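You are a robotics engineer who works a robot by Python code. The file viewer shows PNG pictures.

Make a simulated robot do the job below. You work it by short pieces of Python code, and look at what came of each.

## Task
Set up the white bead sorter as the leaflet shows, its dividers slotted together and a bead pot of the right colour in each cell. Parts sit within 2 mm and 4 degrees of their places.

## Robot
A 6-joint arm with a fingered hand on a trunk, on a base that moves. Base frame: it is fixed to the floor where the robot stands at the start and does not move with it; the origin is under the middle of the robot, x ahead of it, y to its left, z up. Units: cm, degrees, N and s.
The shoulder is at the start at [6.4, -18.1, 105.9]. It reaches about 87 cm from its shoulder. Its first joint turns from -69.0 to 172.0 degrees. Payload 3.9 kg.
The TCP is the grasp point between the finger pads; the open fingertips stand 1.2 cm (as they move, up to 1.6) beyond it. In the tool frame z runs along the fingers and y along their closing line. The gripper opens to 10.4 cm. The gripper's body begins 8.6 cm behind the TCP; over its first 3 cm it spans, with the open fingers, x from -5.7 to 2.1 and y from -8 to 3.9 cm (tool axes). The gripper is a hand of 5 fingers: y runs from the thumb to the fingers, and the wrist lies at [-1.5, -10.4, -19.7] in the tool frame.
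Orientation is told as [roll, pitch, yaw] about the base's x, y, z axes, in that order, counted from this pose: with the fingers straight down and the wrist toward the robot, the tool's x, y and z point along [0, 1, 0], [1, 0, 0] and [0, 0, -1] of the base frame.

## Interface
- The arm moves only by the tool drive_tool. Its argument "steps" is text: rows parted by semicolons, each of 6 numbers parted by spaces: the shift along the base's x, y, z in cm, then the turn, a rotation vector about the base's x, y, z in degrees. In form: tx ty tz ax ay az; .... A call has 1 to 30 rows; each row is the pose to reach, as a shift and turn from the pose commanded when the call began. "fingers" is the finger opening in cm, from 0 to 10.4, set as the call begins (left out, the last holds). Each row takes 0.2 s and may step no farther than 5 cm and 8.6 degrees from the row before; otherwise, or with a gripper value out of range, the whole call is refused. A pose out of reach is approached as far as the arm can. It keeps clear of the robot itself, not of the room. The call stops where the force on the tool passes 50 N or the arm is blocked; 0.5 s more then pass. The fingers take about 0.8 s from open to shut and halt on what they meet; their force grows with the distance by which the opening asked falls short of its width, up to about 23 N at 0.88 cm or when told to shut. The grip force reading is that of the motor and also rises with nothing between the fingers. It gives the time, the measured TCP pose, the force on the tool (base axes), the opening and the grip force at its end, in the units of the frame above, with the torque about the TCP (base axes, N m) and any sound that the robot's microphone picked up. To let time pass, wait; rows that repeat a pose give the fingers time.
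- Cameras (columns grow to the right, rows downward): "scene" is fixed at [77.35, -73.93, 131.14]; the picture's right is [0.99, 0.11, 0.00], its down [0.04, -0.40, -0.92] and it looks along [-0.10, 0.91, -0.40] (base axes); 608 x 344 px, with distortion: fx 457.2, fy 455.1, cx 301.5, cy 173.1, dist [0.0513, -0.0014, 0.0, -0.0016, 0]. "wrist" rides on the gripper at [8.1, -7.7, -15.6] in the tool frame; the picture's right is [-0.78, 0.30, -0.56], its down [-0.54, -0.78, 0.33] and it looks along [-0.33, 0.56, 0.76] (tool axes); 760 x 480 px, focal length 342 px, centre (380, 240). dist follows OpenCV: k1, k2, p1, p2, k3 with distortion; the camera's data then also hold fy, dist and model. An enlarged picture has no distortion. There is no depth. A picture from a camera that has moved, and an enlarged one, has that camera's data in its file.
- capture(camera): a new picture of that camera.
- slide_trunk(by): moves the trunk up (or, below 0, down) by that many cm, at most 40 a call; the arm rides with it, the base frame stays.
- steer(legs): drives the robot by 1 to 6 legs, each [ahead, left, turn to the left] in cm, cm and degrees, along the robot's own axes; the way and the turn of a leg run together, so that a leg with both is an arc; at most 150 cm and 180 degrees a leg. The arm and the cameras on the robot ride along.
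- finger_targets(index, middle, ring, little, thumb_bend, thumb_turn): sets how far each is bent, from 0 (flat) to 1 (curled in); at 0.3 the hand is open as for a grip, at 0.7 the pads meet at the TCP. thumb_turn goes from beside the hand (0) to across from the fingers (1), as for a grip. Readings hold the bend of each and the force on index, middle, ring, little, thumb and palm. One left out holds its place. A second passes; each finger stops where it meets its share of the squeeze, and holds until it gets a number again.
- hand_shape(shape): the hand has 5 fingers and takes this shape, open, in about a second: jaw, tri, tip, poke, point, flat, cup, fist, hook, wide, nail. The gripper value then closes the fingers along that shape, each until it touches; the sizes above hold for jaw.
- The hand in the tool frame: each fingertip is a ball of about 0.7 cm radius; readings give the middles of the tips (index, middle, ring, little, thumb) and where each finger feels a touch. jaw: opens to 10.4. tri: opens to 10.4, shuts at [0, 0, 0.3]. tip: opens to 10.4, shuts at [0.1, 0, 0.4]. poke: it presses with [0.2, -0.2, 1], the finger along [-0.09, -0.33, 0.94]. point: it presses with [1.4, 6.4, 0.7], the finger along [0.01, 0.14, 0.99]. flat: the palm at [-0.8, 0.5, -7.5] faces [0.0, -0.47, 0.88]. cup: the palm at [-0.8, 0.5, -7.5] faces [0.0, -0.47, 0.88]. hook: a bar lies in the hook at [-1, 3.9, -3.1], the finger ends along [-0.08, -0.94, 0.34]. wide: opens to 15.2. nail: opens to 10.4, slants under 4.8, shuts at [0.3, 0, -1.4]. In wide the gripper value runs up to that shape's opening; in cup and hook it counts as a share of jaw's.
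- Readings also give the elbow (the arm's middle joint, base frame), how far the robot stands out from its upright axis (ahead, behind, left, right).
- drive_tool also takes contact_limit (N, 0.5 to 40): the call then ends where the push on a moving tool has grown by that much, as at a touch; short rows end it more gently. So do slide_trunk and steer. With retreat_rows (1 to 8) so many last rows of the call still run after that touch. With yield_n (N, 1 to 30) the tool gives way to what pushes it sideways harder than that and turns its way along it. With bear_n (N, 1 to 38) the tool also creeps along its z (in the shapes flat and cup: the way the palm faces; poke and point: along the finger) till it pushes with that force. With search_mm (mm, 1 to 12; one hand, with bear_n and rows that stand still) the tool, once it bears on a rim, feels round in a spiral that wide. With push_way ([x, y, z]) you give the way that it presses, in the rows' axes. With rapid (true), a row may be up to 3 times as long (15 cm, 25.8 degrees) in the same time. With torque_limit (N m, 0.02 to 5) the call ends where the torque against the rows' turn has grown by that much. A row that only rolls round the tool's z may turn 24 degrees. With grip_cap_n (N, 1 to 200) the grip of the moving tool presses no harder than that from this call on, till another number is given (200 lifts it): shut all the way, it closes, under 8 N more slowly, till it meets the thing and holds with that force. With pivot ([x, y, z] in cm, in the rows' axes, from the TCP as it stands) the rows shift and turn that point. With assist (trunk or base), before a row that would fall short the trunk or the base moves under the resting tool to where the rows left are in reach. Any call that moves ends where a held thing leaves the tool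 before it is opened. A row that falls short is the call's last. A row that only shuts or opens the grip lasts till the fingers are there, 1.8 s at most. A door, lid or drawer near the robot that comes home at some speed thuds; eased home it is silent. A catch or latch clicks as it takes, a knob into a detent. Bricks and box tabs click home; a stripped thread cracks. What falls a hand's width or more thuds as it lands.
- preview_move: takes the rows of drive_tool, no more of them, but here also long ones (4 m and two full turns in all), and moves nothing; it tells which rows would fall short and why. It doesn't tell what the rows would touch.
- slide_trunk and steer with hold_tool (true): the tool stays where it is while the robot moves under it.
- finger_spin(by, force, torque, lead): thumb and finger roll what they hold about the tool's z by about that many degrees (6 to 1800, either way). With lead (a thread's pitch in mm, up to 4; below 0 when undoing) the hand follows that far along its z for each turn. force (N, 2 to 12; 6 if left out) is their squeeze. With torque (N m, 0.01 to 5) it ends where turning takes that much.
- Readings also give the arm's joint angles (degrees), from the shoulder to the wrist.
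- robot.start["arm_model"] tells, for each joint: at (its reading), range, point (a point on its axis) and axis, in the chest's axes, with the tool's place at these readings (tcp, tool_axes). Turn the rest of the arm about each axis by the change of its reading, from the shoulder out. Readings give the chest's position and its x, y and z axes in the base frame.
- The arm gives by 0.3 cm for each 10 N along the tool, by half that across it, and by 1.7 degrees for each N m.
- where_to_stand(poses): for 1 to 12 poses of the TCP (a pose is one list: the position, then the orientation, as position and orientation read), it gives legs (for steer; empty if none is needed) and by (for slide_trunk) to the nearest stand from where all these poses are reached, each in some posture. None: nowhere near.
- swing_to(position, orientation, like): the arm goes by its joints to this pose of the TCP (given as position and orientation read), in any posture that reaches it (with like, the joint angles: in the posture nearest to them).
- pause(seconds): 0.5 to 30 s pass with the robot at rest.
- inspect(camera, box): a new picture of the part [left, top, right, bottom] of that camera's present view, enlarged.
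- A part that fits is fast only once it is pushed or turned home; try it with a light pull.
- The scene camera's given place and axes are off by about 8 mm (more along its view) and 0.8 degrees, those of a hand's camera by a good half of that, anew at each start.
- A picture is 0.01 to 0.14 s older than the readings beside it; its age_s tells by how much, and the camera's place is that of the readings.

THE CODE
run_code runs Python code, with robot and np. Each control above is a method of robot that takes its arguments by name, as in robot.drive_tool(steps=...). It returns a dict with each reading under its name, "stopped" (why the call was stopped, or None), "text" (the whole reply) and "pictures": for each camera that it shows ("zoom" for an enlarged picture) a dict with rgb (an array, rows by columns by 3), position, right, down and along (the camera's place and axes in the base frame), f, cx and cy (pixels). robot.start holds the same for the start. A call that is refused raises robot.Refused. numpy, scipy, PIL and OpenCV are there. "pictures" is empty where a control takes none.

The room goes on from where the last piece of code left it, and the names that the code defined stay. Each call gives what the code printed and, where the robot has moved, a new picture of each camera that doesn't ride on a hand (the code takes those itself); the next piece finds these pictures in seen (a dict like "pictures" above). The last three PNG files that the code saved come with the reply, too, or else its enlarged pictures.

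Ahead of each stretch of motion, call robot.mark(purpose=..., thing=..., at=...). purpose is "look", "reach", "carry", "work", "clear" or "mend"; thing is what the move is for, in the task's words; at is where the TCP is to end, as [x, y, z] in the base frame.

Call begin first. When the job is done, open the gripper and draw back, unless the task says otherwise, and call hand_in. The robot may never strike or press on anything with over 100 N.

Request:
begin()

```text
The code runs in /workdir/runs/start0.
time_s: 0.0
position: [47.67, -32.28, 106.43]
orientation: [0.1, 0.0, 0.0]
ft_force: [-0.8, 0.6, -0.3]
torque: [-0.02, 0.0, -0.02]
gripper_width: 10.38
gripper_force: 0.2
shape: jaw
bend: [0.3, 0.3, 0.3, 0.3, 0.3, 0.97]
finger forces: [0.1, 0.0, 0.1, 0.0, 0.0, 0.0]
fingertips: [[0.64, 5.83, 0.29], [-1.01, 5.9, 0.43], [-2.83, 5.83, 0.05], [-4.29, 5.72, -1.92], [0.01, -5.9, 0.2]]
joint angles: [18.0, 146.3, 0.0, 124.3, 122.2, -34.3, 33.7]
elbow: [6.2, -36.6, 133.43]
trunk travel left (down, up): [-17.5, 28.2]
robot x, y, heading: [0.4, -0.06, -0.1]
stands out: [55.3, 28.4, 28.4, 44.3]
chest position: [2.75, -0.26, 106.66]
chest axes: [[0.9782, 0.0006, -0.2078], [0.0, 1.0, 0.003], [0.2078, -0.003, 0.9782]]
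at 0 s; pictures: scene
```

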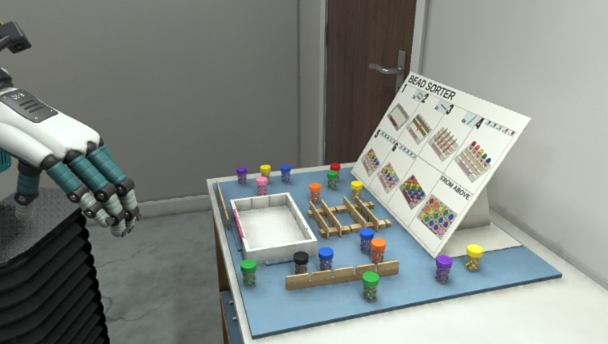

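```python
print(robot.start.keys())
print({k:v for k,v in robot.start.items() if k not in('pictures','text')})
from PIL import Image
import os
def save(p,name):
    Image.fromarray(np.asarray(p['rgb']).astype(np.uint8)).save(name)
r=robot.inspect(camera='scene',box=[345,65,540,265])
print(r['text']); save(r['pictures']['zoom'],'a.png'); print(r['pictures']['zoom']['rgb'].shape)
r=robot.inspect(camera='scene',box=[200,150,420,320])
save(r['pictures']['zoom'],'b.png')
r=robot.capture(camera='wrist')
print(r['text']); save(r['pictures']['wrist'],'c.png')
print({k:v for k,v in r['pictures']['wrist'].items() if k!='rgb'})
```

```text
dict_keys(['stopped', 'text', 'time_s', 'position', 'orientation', 'ft_force', 'torque', 'gripper_width', 'gripper_force', 'shape', 'bend', 'finger forces', 'fingertips', 'joint angles', 'elbow', 'trunk travel left (down, up)', 'robot x, y, heading', 'stands out', 'chest position', 'chest axes', 'pictures', 'arm_model'])
{'stopped': None, 'time_s': 0.0, 'position': [47.67, -32.28, 106.43], 'orientation': [0.1, 0.0, 0.0], 'ft_force': [-0.8, 0.6, -0.3], 'torque': [-0.02, 0.0, -0.02], 'gripper_width': 10.38, 'gripper_force': 0.2, 'shape': 'jaw', 'bend': [0.3, 0.3, 0.3, 0.3, 0.3, 0.97], 'finger forces': [0.1, 0.0, 0.1, 0.0, 0.0, 0.0], 'fingertips': [[0.64, 5.83, 0.29], [-1.01, 5.9, 0.43], [-2.83, 5.83, 0.05], [-4.29, 5.72, -1.92], [0.01, -5.9, 0.2]], 'joint angles': [18.0, 146.3, 0.0, 124.3, 122.2, -34.3, 33.7], 'elbow': [6.2, -36.6, 133.43], 'trunk travel left (down, up)': [-17.5, 28.2], 'robot x, y, heading': [0.4, -0.06, -0.1], 'stands out': [55.3, 28.4, 28.4, 44.3], 'chest position': [2.75, -0.26, 106.66], 'chest axes': [[0.9782, 0.0006, -0.2078], [0.0, 1.0, 0.003], [0.2078, -0.003, 0.9782]], 'arm_model': {'at': [18.04, 146.31, 0.0, 124.26, 122.16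, -34.31, 33.73], 'range': [[-66.0, 170.0], [-23.0, 147.0], [0.0, 0.0], [2.0, 144.0], [-164.0, 164.0], [-115.0, 115.0], [-172.0, 172.0]], 'point': [[3.82, -10.84, 0.11], [3.81, -17.81, 0.13], [1.24, -23.29, 8.0], [-1.93, -36.08, 27.29], [8.07, -34.43, 27.93], [29.5, -33.14, 26.66], [33.66, -33.16, 23.05]], 'axis': [[-0.0006, -1.0, 0.003], [-0.9504, -0.0003, -0.3111], [0.0, 0.0, 0.0], [-0.1721, 0.8337, 0.5248], [0.9314, 0.3111, -0.1889], [0.3631, -0.83, 0.4234], [0.7553, -0.004, -0.6554]], 'slides': [False, False, False, False, False, False, False], 'tcp': [43.83, -31.74, 9.54], 'tool_axes': [[0.001, 1.0, -0.0049], [0.978, 0.0001, 0.2087], [0.2087, -0.005, -0.978]]}}
1.72 times; it has an f, cx and cy of its own
(346, 608, 3)
taken
{'position': array([ 39.8 , -24.28, 122.01]), 'right': array([ 0.2983, -0.7762,  0.5555]), 'down': array([-0.7768, -0.5356, -0.3312]), 'along': array([ 0.5547, -0.3327, -0.7626]), 'f': 342.2, 'cx': 380.0, 'cy': 240.0, 'age_s': 0.032}
at 0 s; pictures: a.png, b.png, c.png
```

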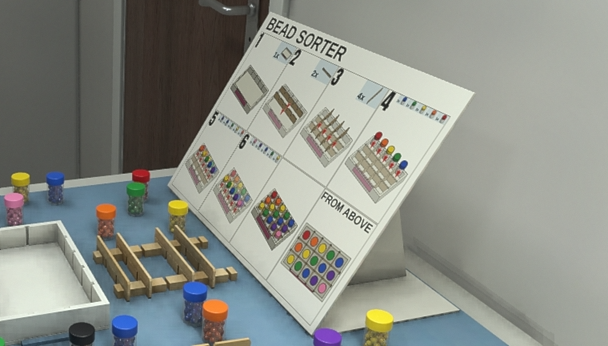

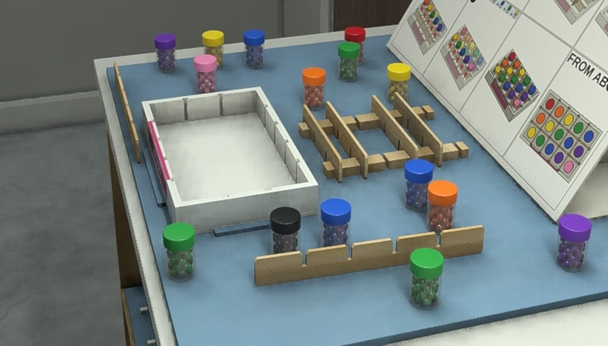

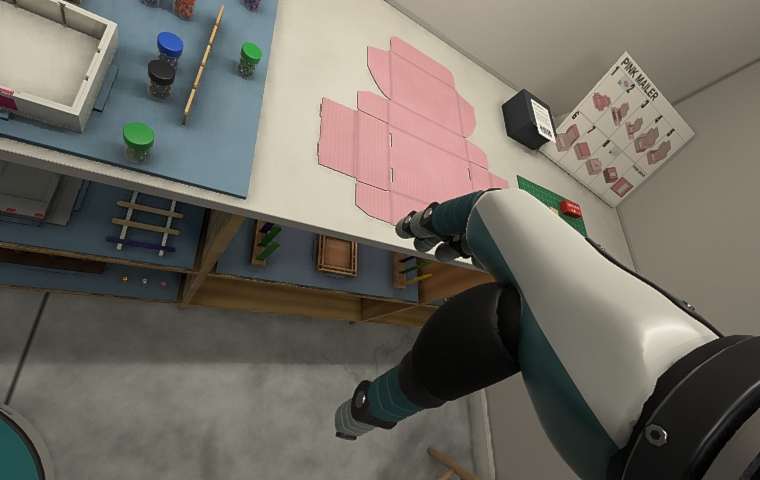

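```python
def zoom(box,name=None,cam='scene',up=1):
    r=robot.inspect(camera=cam,box=box)
    p=r['pictures']['zoom']
    if name:
        im=Image.fromarray(np.asarray(p['rgb']).astype(np.uint8))
        if up!=1: im=im.resize((int(im.width*up),int(im.height*up)),Image.LANCZOS)
        im.save(name)
    return p
p=zoom([380,75,480,135],'a.png',up=2)
p=zoom([420,110,520,185],'b.png',up=2)
p=zoom([390,170,490,245],'c.png',up=2)
print({k:v for k,v in p.items() if k!='rgb'})
```

```text
{'position': array([ 77.35, -73.93, 131.14]), 'right': array([0.9941, 0.1083, 0.    ]), 'down': array([ 0.0437, -0.401 , -0.915 ]), 'along': array([-0.0991,  0.9096, -0.4034]), 'f': 2102.5, 'cx': -329.6, 'cy': 14.3, 'age_s': 0.09}
at 0 s; pictures: a.png, b.png, c.png
```

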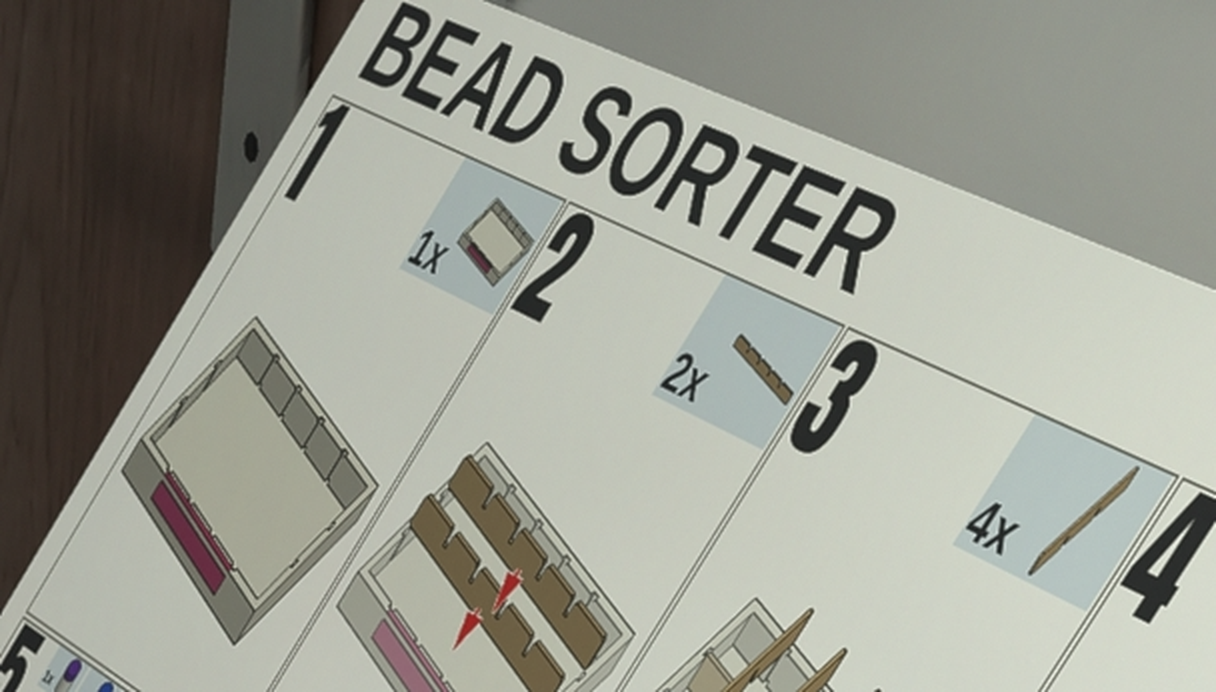

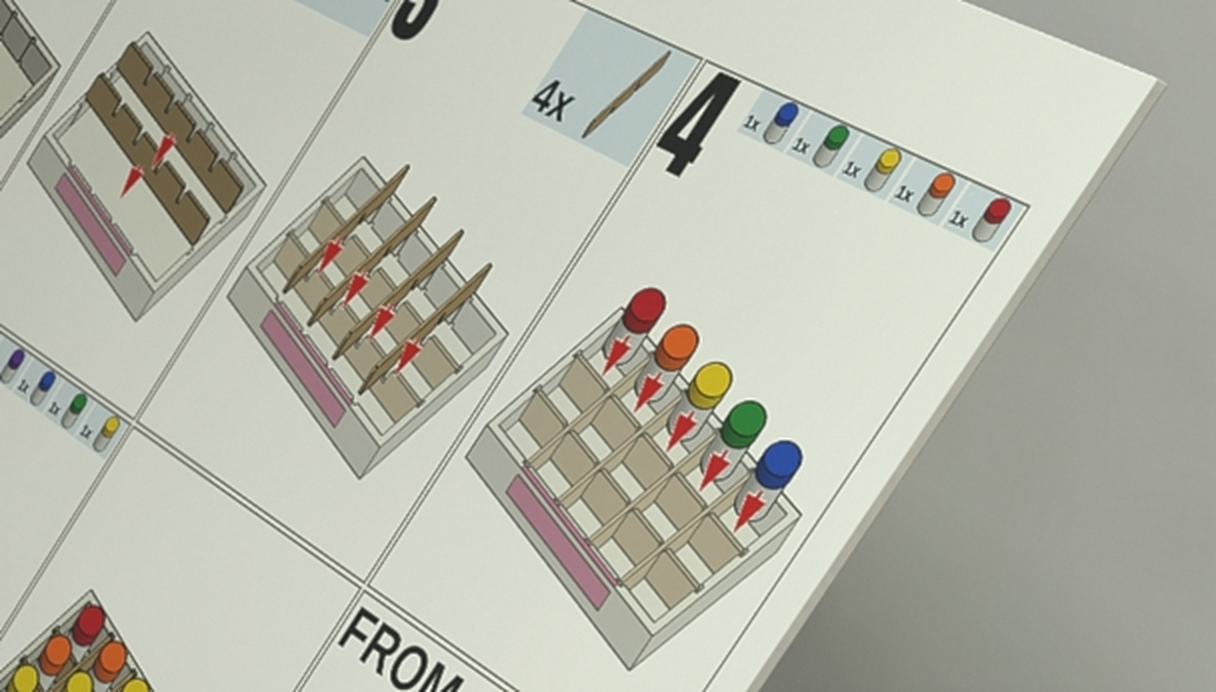

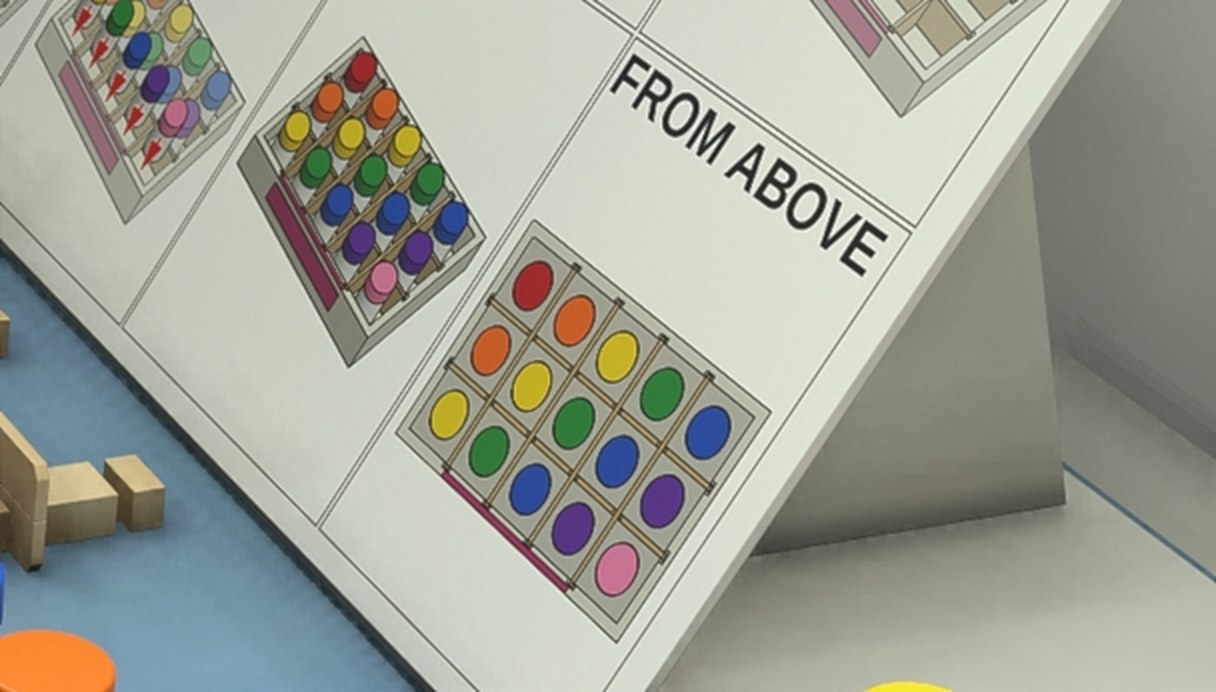

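```python
p=zoom([350,122,450,200],'a.png',up=2)
p=zoom([205,155,310,220],'b.png',up=2)
p=zoom([300,155,402,245],'c.png',up=2)
```

```text
at 0 s; pictures: a.png, b.png, c.png
```

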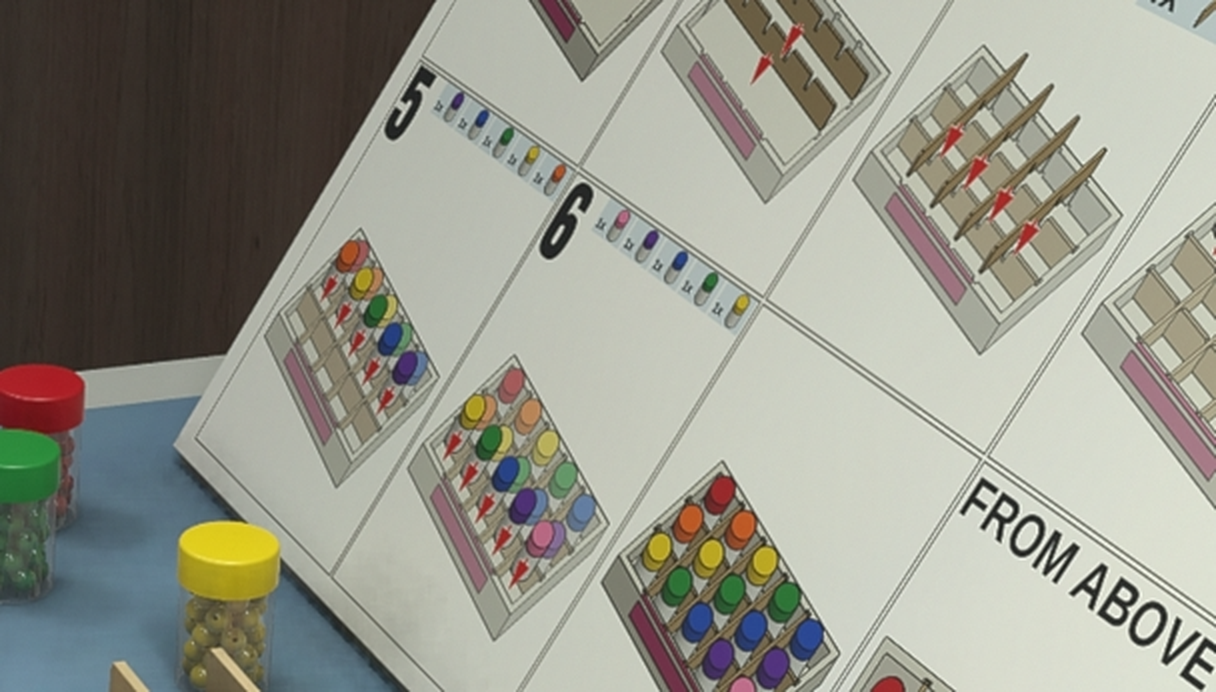

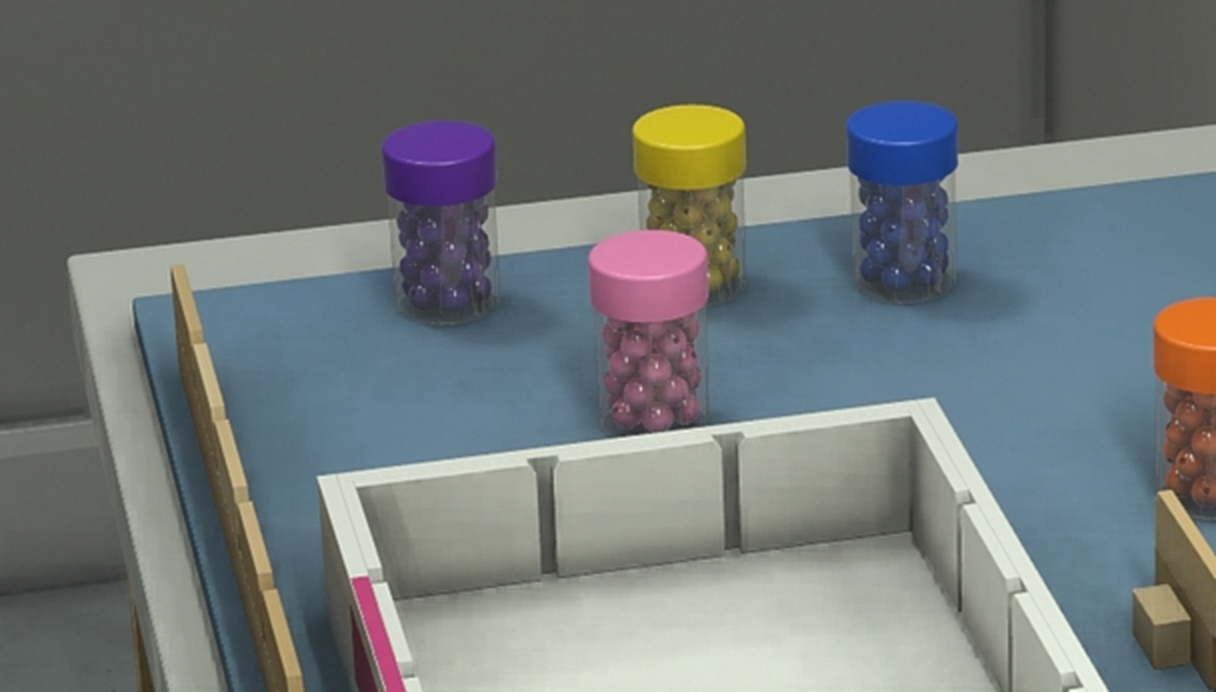

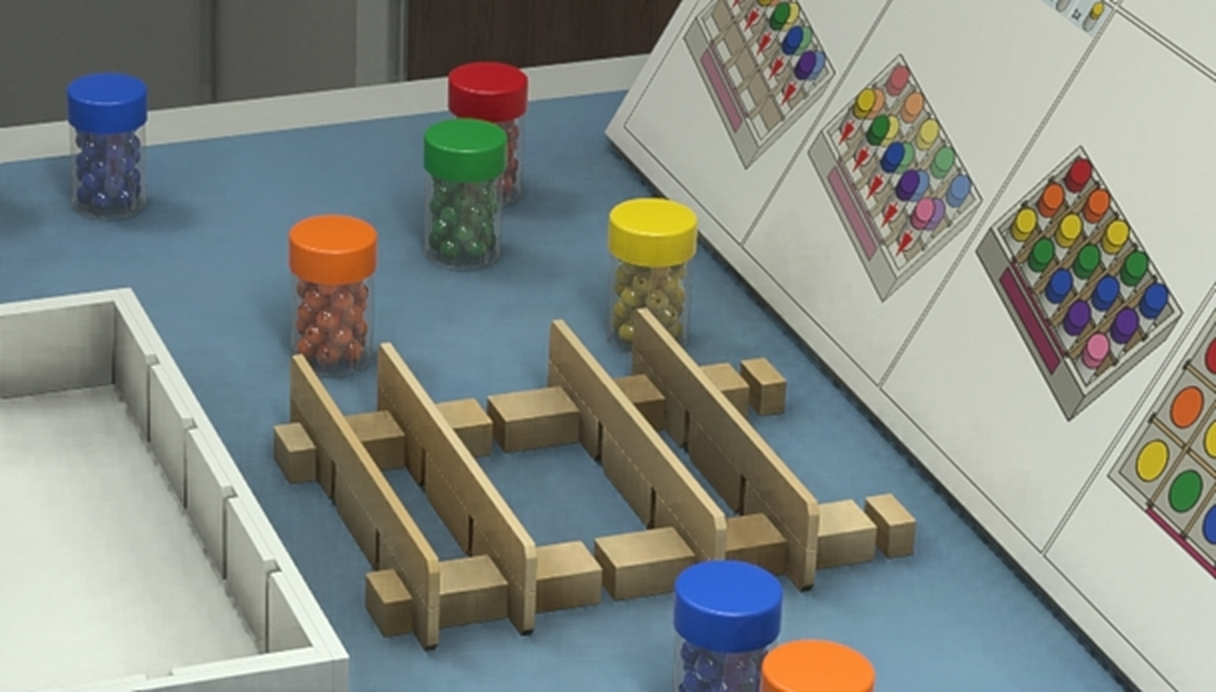

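```python
p=zoom([220,190,330,270],'a.png',up=2)
p=zoom([275,230,410,310],'b.png',up=2)
p=zoom([400,225,520,300],'c.png',up=2)
```

```text
at 0 s; pictures: a.png, b.png, c.png
```

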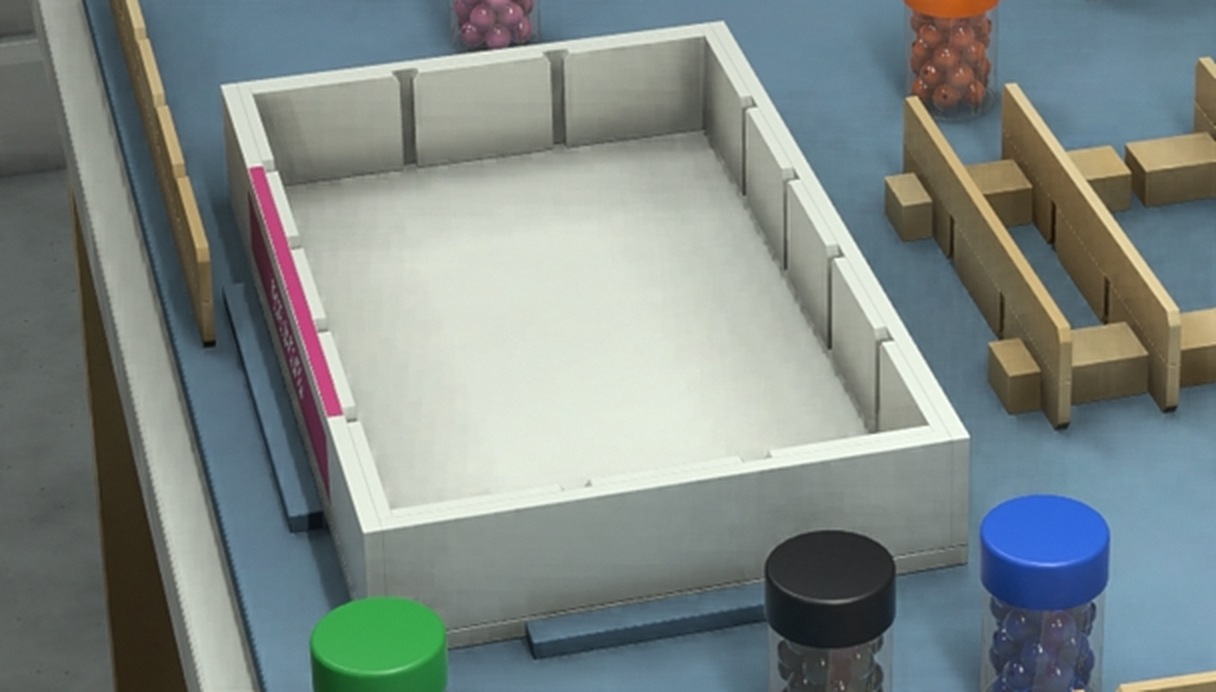

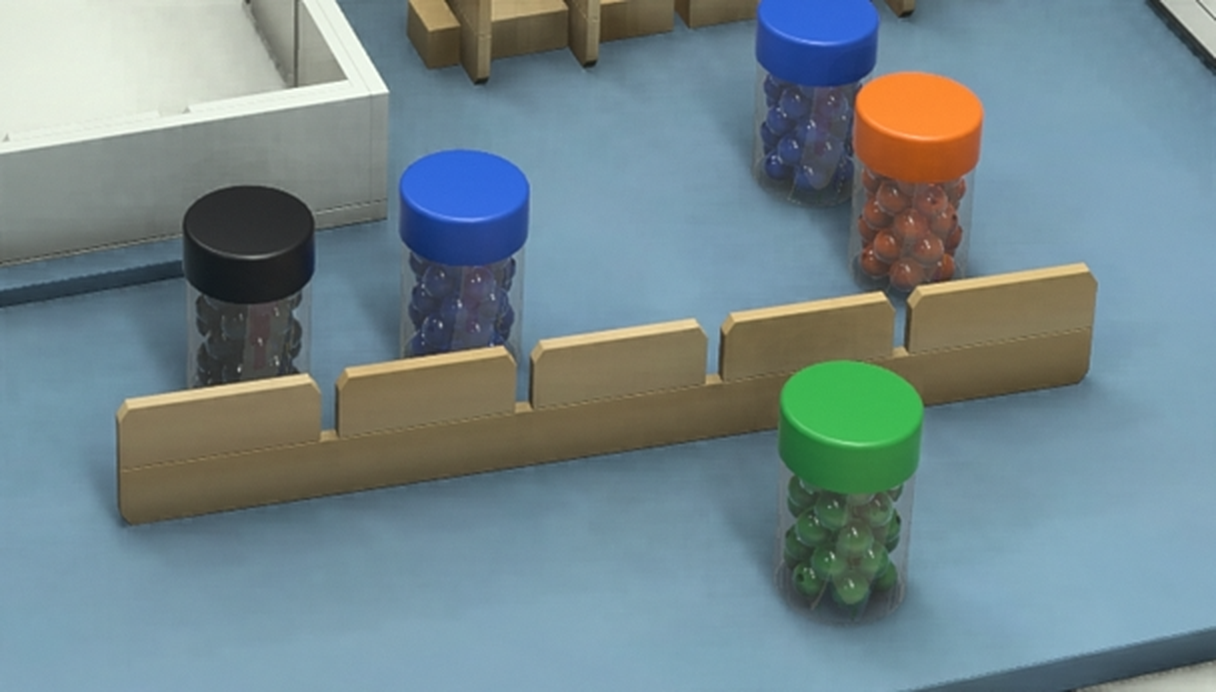

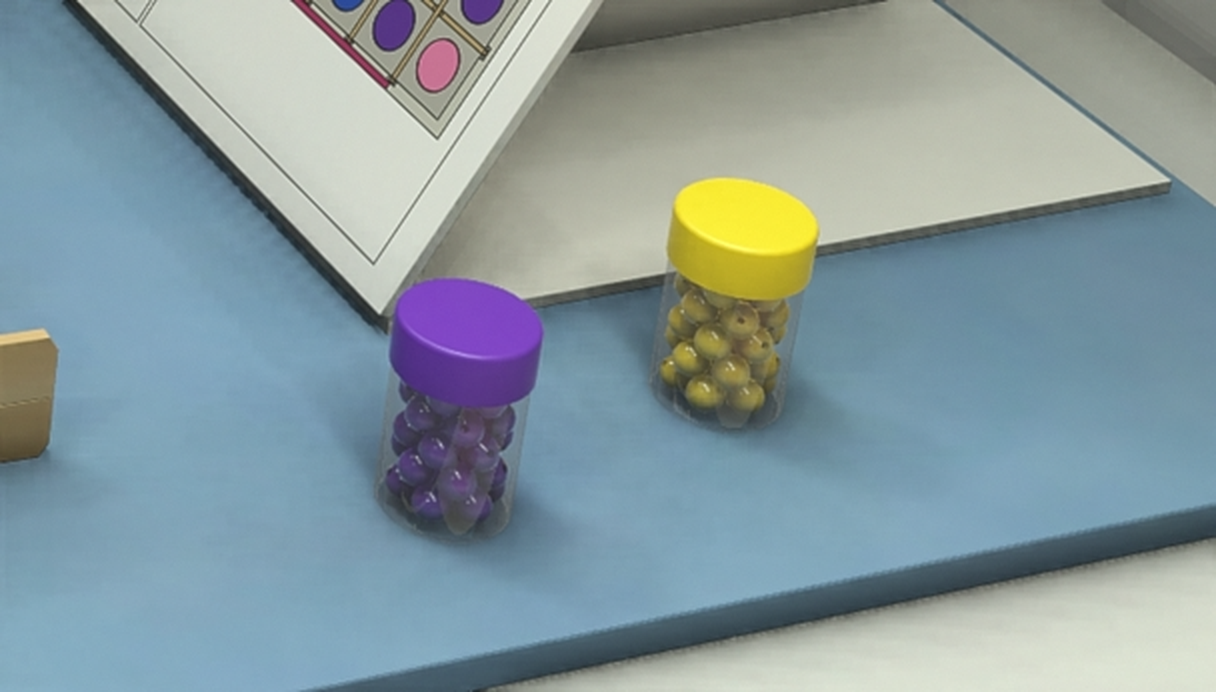

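```python
import cv2, pickle
from scipy.spatial.transform import Rotation as Rot
from scipy.optimize import least_squares
PICS={}
def grab(key,box,cam='scene',name=None,up=2):
    p=zoom(box,name,cam,up)
    PICS[key]=p
    return p
p=grab('w0a',[0,0,190,140],'wrist','a.png',1.5)
print(p['rgb'].shape,{k:v for k,v in p.items() if k!='rgb'})
p=grab('w0b',[110,0,290,200],'wrist','b.png',1.5)
print(p['rgb'].shape,{k:v for k,v in p.items() if k!='rgb'})
p=grab('s0hand',[0,10,200,260],'scene','c.png',2)
```

```text
(480, 760, 3) {'position': array([ 39.8 , -24.28, 122.01]), 'right': array([ 0.2983, -0.7762,  0.5555]), 'down': array([-0.7768, -0.5356, -0.3312]), 'along': array([ 0.5547, -0.3327, -0.7626]), 'f': 1173.3, 'cx': 1302.9, 'cy': 822.9, 'age_s': 0.032}
(480, 760, 3) {'position': array([ 39.8 , -24.28, 122.01]), 'right': array([ 0.2983, -0.7762,  0.5555]), 'down': array([-0.7768, -0.5356, -0.3312]), 'along': array([ 0.5547, -0.3327, -0.7626]), 'f': 821.3, 'cx': 812.0, 'cy': 576.0, 'age_s': 0.032}
at 0 s; pictures: a.png, b.png, c.png
```

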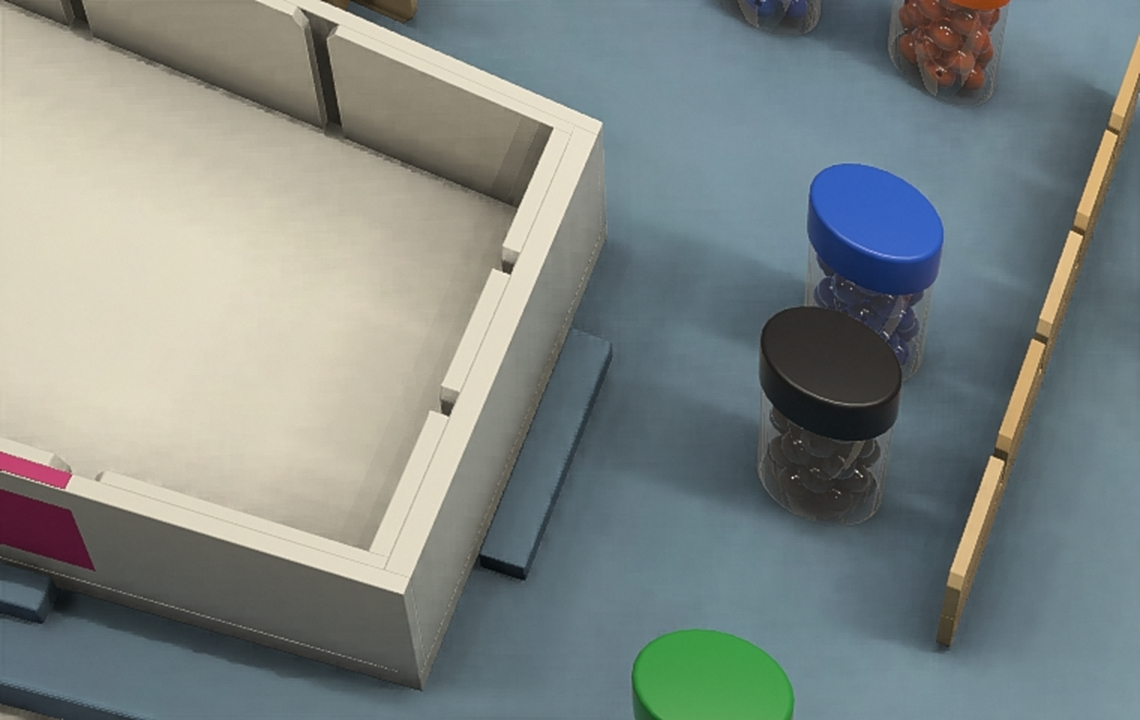

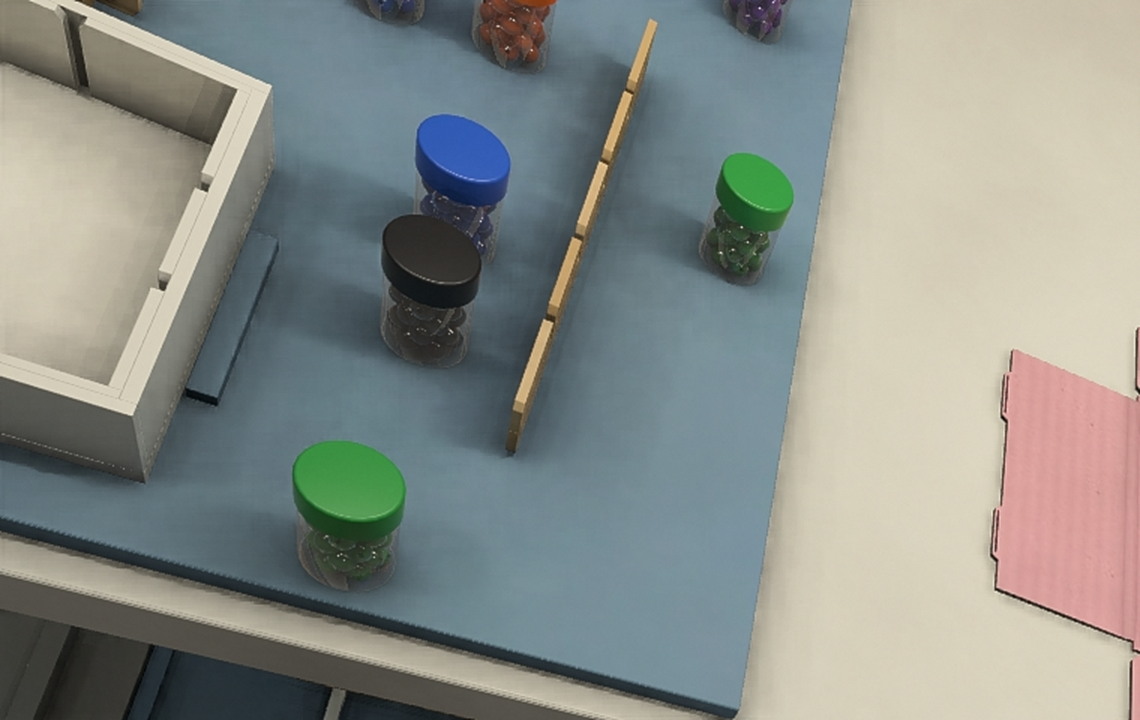

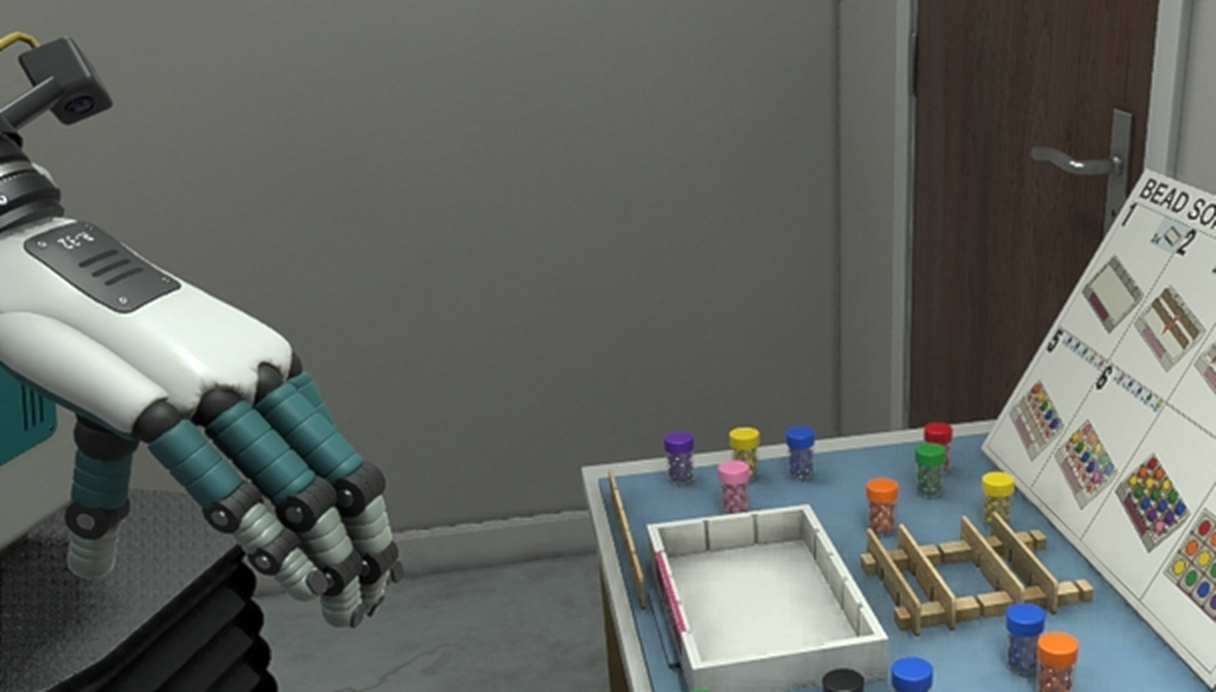

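```python
grab('s_tray',[220,190,330,270]); grab('s_near',[275,230,410,310]); grab('s_far',[205,155,310,220]); grab('s_rack',[300,155,402,245]); grab('s_rt',[400,225,520,300])
def ray(p,u,v,up=1):
    u=(u+0.5)/up-0.5; v=(v+0.5)/up-0.5
    d=np.array(p['along'])+np.array(p['right'])*(u-p['cx'])/p['f']+np.array(p['down'])*(v-p['cy'])/p['f']
    return np.array(p['position'],float),d/np.linalg.norm(d)
def tri(*rays):
    A=np.zeros((3,3));b=np.zeros(3)
    for o,d in rays:
        M=np.eye(3)-np.outer(d,d);A+=M;b+=M@o
    X=np.linalg.solve(A,b)
    return X,[np.linalg.norm(np.cross(X-o,d)) for o,d in rays]
def onz(r,z):
    o,d=r; return o+d*(z-o[2])/d[2]
np.set_printoptions(precision=2,suppress=True,linewidth=160)
S=PICS['s_tray'];W=PICS['w0a']
for n,a,b in [('c00',(364,532),(404,594)),('c10',(969,438),(602,122)),('c10b',(967,563),(606,237)),('black',(830,566),(831,355)),('blue',(1045,529),(876,212))]:
    print(n,tri(ray(S,*a,2),ray(W,*b,1.5)))
S=PICS['s_near'];W=PICS['w0b']
for n,a,b in [('div0top',(126,402),(519,405)),('div1top',(1086,266),(653,22)),('div0bot',(128,523),(512,453)),('green',(851,402),(757,181))]:
    print(n,tri(ray(S,*a,2),ray(W,*b,1.5)))
```

```text
c00 (array([59.51, -5.57, 84.27]), [np.float64(0.5966199849022317), np.float64(0.5966199849022453)])
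c10 (array([71.96, -0.49, 84.19]), [np.float64(0.589131680649187), np.float64(0.5891316806491931)])
c10b (array([71.92, -0.5 , 80.93]), [np.float64(0.619239909795914), np.float64(0.6192399097959338)])
black (array([69.59, -7.12, 85.15]), [np.float64(0.5996590276852075), np.float64(0.5996590276852183)])
blue (array([73.87, -5.35, 85.13]), [np.float64(0.6312555444324567), np.float64(0.6312555444324426)])
div0top (array([ 67.58, -11.44,  83.7 ]), [np.float64(0.6750135078597962), np.float64(0.6750135078597916)])
div1top (array([86.64, -4.87, 83.7 ]), [np.float64(0.6529618012032057), np.float64(0.6529618012031824)])
div0bot (array([ 67.63, -11.52,  80.92]), [np.float64(0.6125304532618681), np.float64(0.6125304532618383)])
green (array([ 81.57, -11.88,  85.13]), [np.float64(0.6263433854005949), np.float64(0.6263433854006017)])
at 0 s; pictures: 019_zoom.png, 020_zoom.png, 021_zoom.png
```

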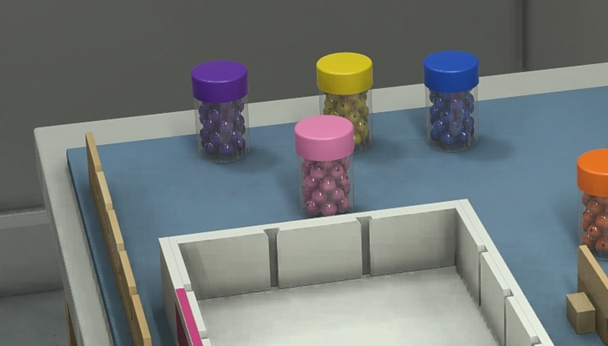

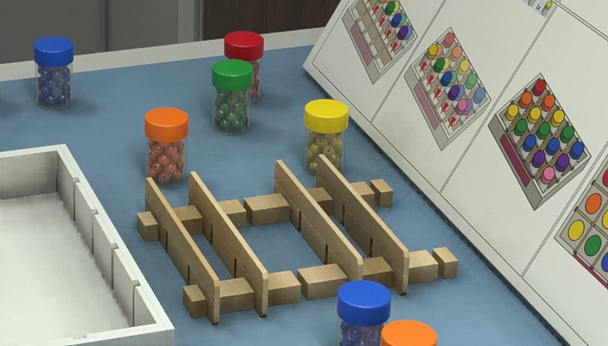

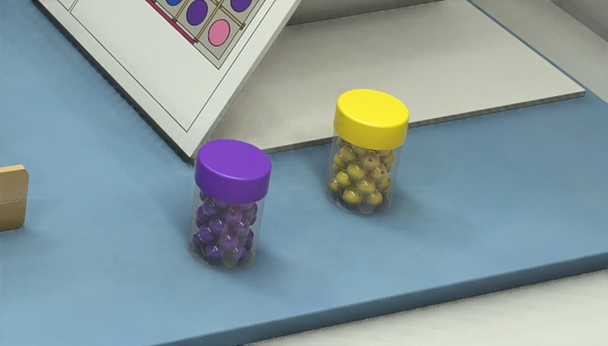

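```python
ZM=81.4
def sp(key,u,v,h): return onz(ray(PICS[key],u,v,2),ZM+h)
pots0={'purple1':('s_far',439,143),'yellow1':('s_far',689,126),'blue1':('s_far',902,123),'pink':('s_far',648,255),
'red':('s_rack',488,78),'green1':('s_rack',465,136),'orange1':('s_rack',333,234),'yellow2':('s_rack',653,217),'blue2':('s_rack',728,586),
'orange2':('s_near',919,105),'blue3':('s_near',464,184),'black':('s_near',248,221),'green2':('s_near',851,402),'green3':('s_tray',379,635),
'purple2':('s_rt',467,317),'yellow3':('s_rt',744,214)}
P0={k:sp(*v,4.2) for k,v in pots0.items()}
for k,v in P0.items(): print(k,v)
tc=[sp('s_tray',*q,3.3) for q in [(364,532),(969,438),(721,22),(222,85)]]
print(np.array(tc),[np.linalg.norm(tc[i]-tc[i-1]) for i in range(4)])
LA=[sp('s_near',126,402,2.8),sp('s_near',1086,266,2.8)];print('LA',LA,np.linalg.norm(LA[0]-LA[1]))
LB=[sp('s_far',178,267,2.8),sp('s_tray',203,250,2.8)];print('LB',LB,np.linalg.norm(LB[0]-LB[1]))
SD=[[sp('s_rack',*a,2.8),sp('s_rack',*b,2.8)] for a,b in [((299,355),(432,561)),((386,344),(529,546)),((558,320),(718,517)),((643,309),(811,503))]]
for s in SD: print(s,np.linalg.norm(s[0]-s[1]))
print('lid dia',np.linalg.norm(sp('s_near',779,402,4.2)-sp('s_near',923,402,4.2)))
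LF=[sp('s_rack',606,140,0),sp('s_rt',385,330,0)];print('leaflet',LF)
import matplotlib; matplotlib.use('Agg'); import matplotlib.pyplot as plt
fig,ax=plt.subplots(figsize=(10,10))
for k,v in P0.items():
    ax.add_patch(plt.Circle((-v[1],v[0]),1.3,color=k.rstrip('123')));ax.text(-v[1]+1.5,v[0],k)
for l in [tc+[tc[0]],LA,LB,LF]+SD:
    l=np.array(l);ax.plot(-l[:,1],l[:,0])
ax.set_aspect('equal');ax.grid();ax.set_xlabel('-y');ax.set_ylabel('x');fig.savefig('a.png')
```

```text
purple1 [50.81 30.04 85.6 ]
yellow1 [56.56 31.71 85.6 ]
blue1 [61.63 32.45 85.6 ]
pink [56.99 24.23 85.6 ]
red [74.21 34.78 85.6 ]
green1 [73.68 29.86 85.6 ]
orange1 [70.04 22.01 85.6 ]
yellow2 [79.71 24.3  85.6 ]
blue2 [81.54  2.58 85.6 ]
orange2 [83.62 -1.02 85.6 ]
blue3 [74.18 -5.06 85.6 ]
black [69.92 -6.87 85.6 ]
green2 [ 81.88 -11.61  85.6 ]
green3 [ 61.33 -10.24  85.6 ]
purple2 [94.56 -5.27 85.6 ]
yellow3 [100.56  -1.1   85.6 ]
[[59.9  -5.38 84.7 ]
 [72.26 -0.35 84.7 ]
 [64.1  19.45 84.7 ]
 [51.8  14.42 84.7 ]] [np.float64(21.39483890016598), np.float64(13.342824932678392), np.float64(21.41795953823262), np.float64(13.290409385338007)]
LA [array([ 68.01, -11.22,  84.2 ]), array([86.94, -4.56, 84.2 ])] 20.068025126584583
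LB [array([45.63, 25.41, 84.2 ]), array([53.24,  6.82, 84.2 ])] 20.08431673968933
[array([69.5 , 16.64, 84.2 ]), array([74.01,  5.36, 84.2 ])] 12.147333472457404
[array([71.97, 17.61, 84.2 ]), array([76.51,  6.4 , 84.2 ])] 12.090804551726999
[array([76.96, 19.73, 84.2 ]), array([81.48,  8.47, 84.2 ])] 12.128581153475551
[array([79.47, 20.74, 84.2 ]), array([83.98,  9.5 , 84.2 ])] 12.107392207934666
lid dia 2.715940580339342
leaflet [array([78.29, 39.62, 81.4 ]), array([94.4,  0.4, 81.4])]
Traceback (most recent call last):
  File "code7", line 17, in <module>
    import matplotlib; matplotlib.use('Agg'); import matplotlib.pyplot as plt
    ^^^^^^^^^^^^^^^^^
ModuleNotFoundError: No module named 'matplotlib'
at 0 s; pictures: none, as the robot has not moved
```

```python
COL=dict(purple=(130,50,190),yellow=(230,210,30),blue=(30,80,220),pink=(240,130,190),red=(200,20,30),green=(30,160,50),orange=(250,120,20),black=(20,20,20))
def drawmap(P,lines,name,extra=[]):
    s=14;im=np.full((950,1000,3),255,np.uint8)
    f=lambda v:(int((48-v[1])*s),int((106-v[0])*s))
    for x in range(40,106,10): cv2.line(im,f([x,48]),f([x,-23]),(220,220,220));cv2.putText(im,str(x),f([x,48]),0,0.5,(0,0,0))
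    for y in range(-20,48,10): cv2.line(im,f([106,y]),f([38,y]),(220,220,220));cv2.putText(im,str(y),f([39,y]),0,0.5,(0,0,0))
    for k,v in P.items():
        cv2.circle(im,f(v),int(1.35*s),COL[k.rstrip('123')],-1);cv2.putText(im,k,f(np.array(v[:2])+[0,-1.5]),0,0.45,(0,0,0))
    for l in lines:
        for a,b in zip(l[:-1],l[1:]): cv2.line(im,f(a),f(b),(120,80,20),3)
    for v in extra: cv2.circle(im,f(v),int(.7*s),(0,0,0),1)
    Image.fromarray(im).save(name)
drawmap(P0,[tc+[tc[0]],LA,LB,LF]+SD,'a.png')
mat=[sp('s_far',133,298,0),onz(ray(PICS['w0b'],738,710,1.5),80.9),onz(ray(PICS['w0b'],0,515,1.5),80.9)]
print(mat, sp('s_far',70,258,-0.6))
poses=[[62,7,86,0,0,21],[49,16,85,0,0,21],[77,-8,85,0,0,110],[82,15,85,0,0,21],[62,7,86,0,0,111],[100,-1,85,0,0,20],[74,35,85,0,0,60],[51,30,85,0,0,20]]
r=robot.where_to_stand(poses=poses);print(r['text'])
for q in poses:
    print(q,robot.where_to_stand(poses=[q])['text'])
print(robot.where_to_stand(poses=[[77,-8,85,0,0,-70],[62,7,86,0,0,-69]])['text'])
```

```text
[array([43.15, 29.46, 81.4 ]), array([ 63.29, -22.66,  80.9 ]), array([56.  , -4.48, 80.9 ])] [40.5  32.84 80.8 ]
legs: None
by: None
[62, 7, 86, 0, 0, 21] legs: [[0.0, 15.0, 0.0]]
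by: 0.0
[49, 16, 85, 0, 0, 21] legs: [[-7.5, 30.0, 0.0]]
by: 0.0
[77, -8, 85, 0, 0, 110] legs: [[15.0, 0.0, 0.0], [0.0, 0.0, 30.0]]
by: -10.0
[82, 15, 85, 0, 0, 21] legs: [[15.0, 7.5, 0.0], [0.0, 0.0, 15.0]]
by: 0.0
[62, 7, 86, 0, 0, 111] legs: [[0.0, 0.0, 30.0]]
by: -10.0
[100, -1, 85, 0, 0, 20] legs: [[22.5, -7.5, 0.0], [0.0, 0.0, 30.0]]
by: -10.0
[74, 35, 85, 0, 0, 60] legs: [[15.0, 7.5, 0.0], [0.0, 0.0, 30.0]]
by: 0.0
[51, 30, 85, 0, 0, 20] legs: [[-7.5, 0.0, 0.0], [0.0, 0.0, 30.0]]
by: 0.0
legs: [[7.5, 22.5, 0.0], [0.0, 0.0, 30.0]]
by: 0.0
at 0 s; pictures: scene, a.png
```

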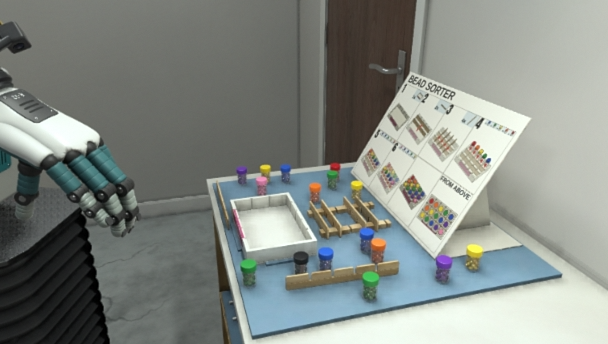

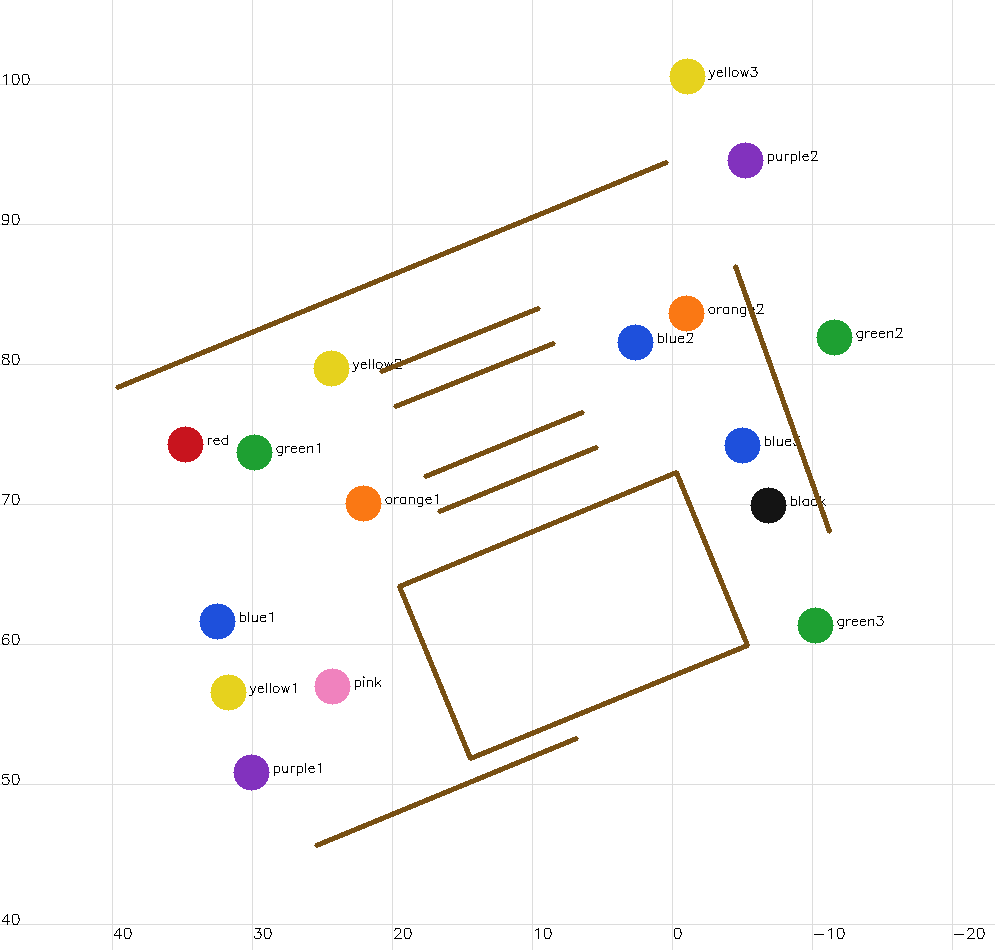

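```python
AM=robot.start['arm_model']
R0=np.array([[0,1,0],[1,0,0],[0,0,-1]],float).T  # columns: tool axes in base
def Rori(o): return Rot.from_euler('xyz',o,degrees=True).as_matrix()@R0
def ori_of(R): return Rot.from_matrix(R@R0.T).as_euler('xyz',degrees=True)
AX=[np.array(a,float) for a in AM['axis']];PT=[np.array(a,float) for a in AM['point']];Q0=np.array(AM['at']);RG=np.array(AM['range'])
IDX=[0,1,3,4,5,6]
def rv(a,t):
    a=a/np.linalg.norm(a);K=np.array([[0,-a[2],a[1]],[a[2],0,-a[0]],[-a[1],a[0],0]]);return np.eye(3)+np.sin(t)*K+(1-np.cos(t))*K@K
def fk(q6,full=False):
    R=np.eye(3);t=np.zeros(3);pts=[];axs=[]
    for j,i in enumerate(IDX):
        pts.append(R@PT[i]+t);axs.append(R@AX[i])
        Ri=rv(AX[i],np.radians(q6[j]-Q0[i]));ti=PT[i]-Ri@PT[i]
        t=R@ti+t;R=R@Ri
    p=R@np.array(AM['tcp'])+t;Rt=R@np.array(AM['tool_axes']).T
    return (p,Rt,pts,axs) if full else (p,Rt)
Cp=np.array(robot.start['chest position']);CR=np.array(robot.start['chest axes']).T
p,R=fk(Q0[IDX]);print(Cp+CR@p,ori_of(CR@R))
def ik(p,R,Cp,CR,q0,it=60):
    pc=CR.T@(np.array(p)-Cp);Rc=CR.T@R;q=np.array(q0,float)
    for k in range(it):
        a,Ra,pts,axs=fk(q,True)
        e=np.r_[pc-a,20*Rot.from_matrix(Rc@Ra.T).as_rotvec()]
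        if np.linalg.norm(e)<0.02: break
        J=np.array([np.r_[np.cross(ax,a-pt),20*ax] for pt,ax in zip(pts,axs)]).T
        dq=np.degrees(np.linalg.solve(J.T@J+0.5*np.eye(6),J.T@e))
        m=np.abs(dq).max()
        if m>15:dq*=15/m
        q=np.clip(q+dq,RG[IDX,0],RG[IDX,1])
    return q,np.linalg.norm(e)
def allik(p,R,Cp,CR,n=30):
    rs=np.random.RandomState(0);sol=[]
    for k in range(n):
        q,e=ik(p,R,Cp,CR,rs.uniform(RG[IDX,0],RG[IDX,1]))
        if e<0.05 and all(np.abs(q-s).max()>3 for s in sol): sol.append(q)
    return sol
# table frame stand: robot at origin facing +x
for pos in [(45,-17,86),(55,-17,86),(65,-17,86),(75,-35,86)]:
  for yaw in (-90,-45,0,45,90):
    print(pos,yaw,[s.round(0) for s in allik(pos,Rori([0,0,yaw]),Cp,CR,16)])
```

```text
[ 47.61 -32.   106.79] [-0.11 -0.05  0.  ]
(45, -17, 86) -90 []
(45, -17, 86) -45 []
(45, -17, 86) 0 []
(45, -17, 86) 45 [array([-17., 135., 125., -23.,   6., 128.]), array([  39.,   36.,  118., -116.,  103.,  166.])]
(45, -17, 86) 90 [array([-24., 144., 114.,  11.,  38.,  61.])]
(55, -17, 86) -90 []
(55, -17, 86) -45 []
(55, -17, 86) 0 [array([  47.,  -14.,  115.,  -16., -113.,   -7.])]
(55, -17, 86) 45 [array([  51.,   24.,   98., -129.,  105.,  152.])]
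(55, -17, 86) 90 []
(65, -17, 86) -90 [array([  73.,  -17.,   50.,  -49., -115.,   85.])]
(65, -17, 86) -45 [array([  61.,  -18.,   78.,  -42., -100.,   38.])]
(65, -17, 86) 0 [array([  58.,   -9.,   92.,   -9., -101.,   -0.])]
(65, -17, 86) 45 [array([  63.,    3.,   87.,   29., -108.,  -30.]), array([  64.,   17.,   72., -139.,   98.,  139.])]
(65, -17, 86) 90 [array([  79.,   14.,   38., -136.,  110.,   91.])]
(75, -35, 86) -90 []
(75, -35, 86) -45 [array([ 80.,   5.,  41., -22., -80.,  39.])]
(75, -35, 86) 0 [array([ 78.,  13.,  50.,  11., -80.,  -8.]), array([  79.,   25.,   41., -158.,   75.,  161.])]
(75, -35, 86) 45 []
(75, -35, 86) 90 []
at 0 s; pictures: none, as the robot has not moved
```

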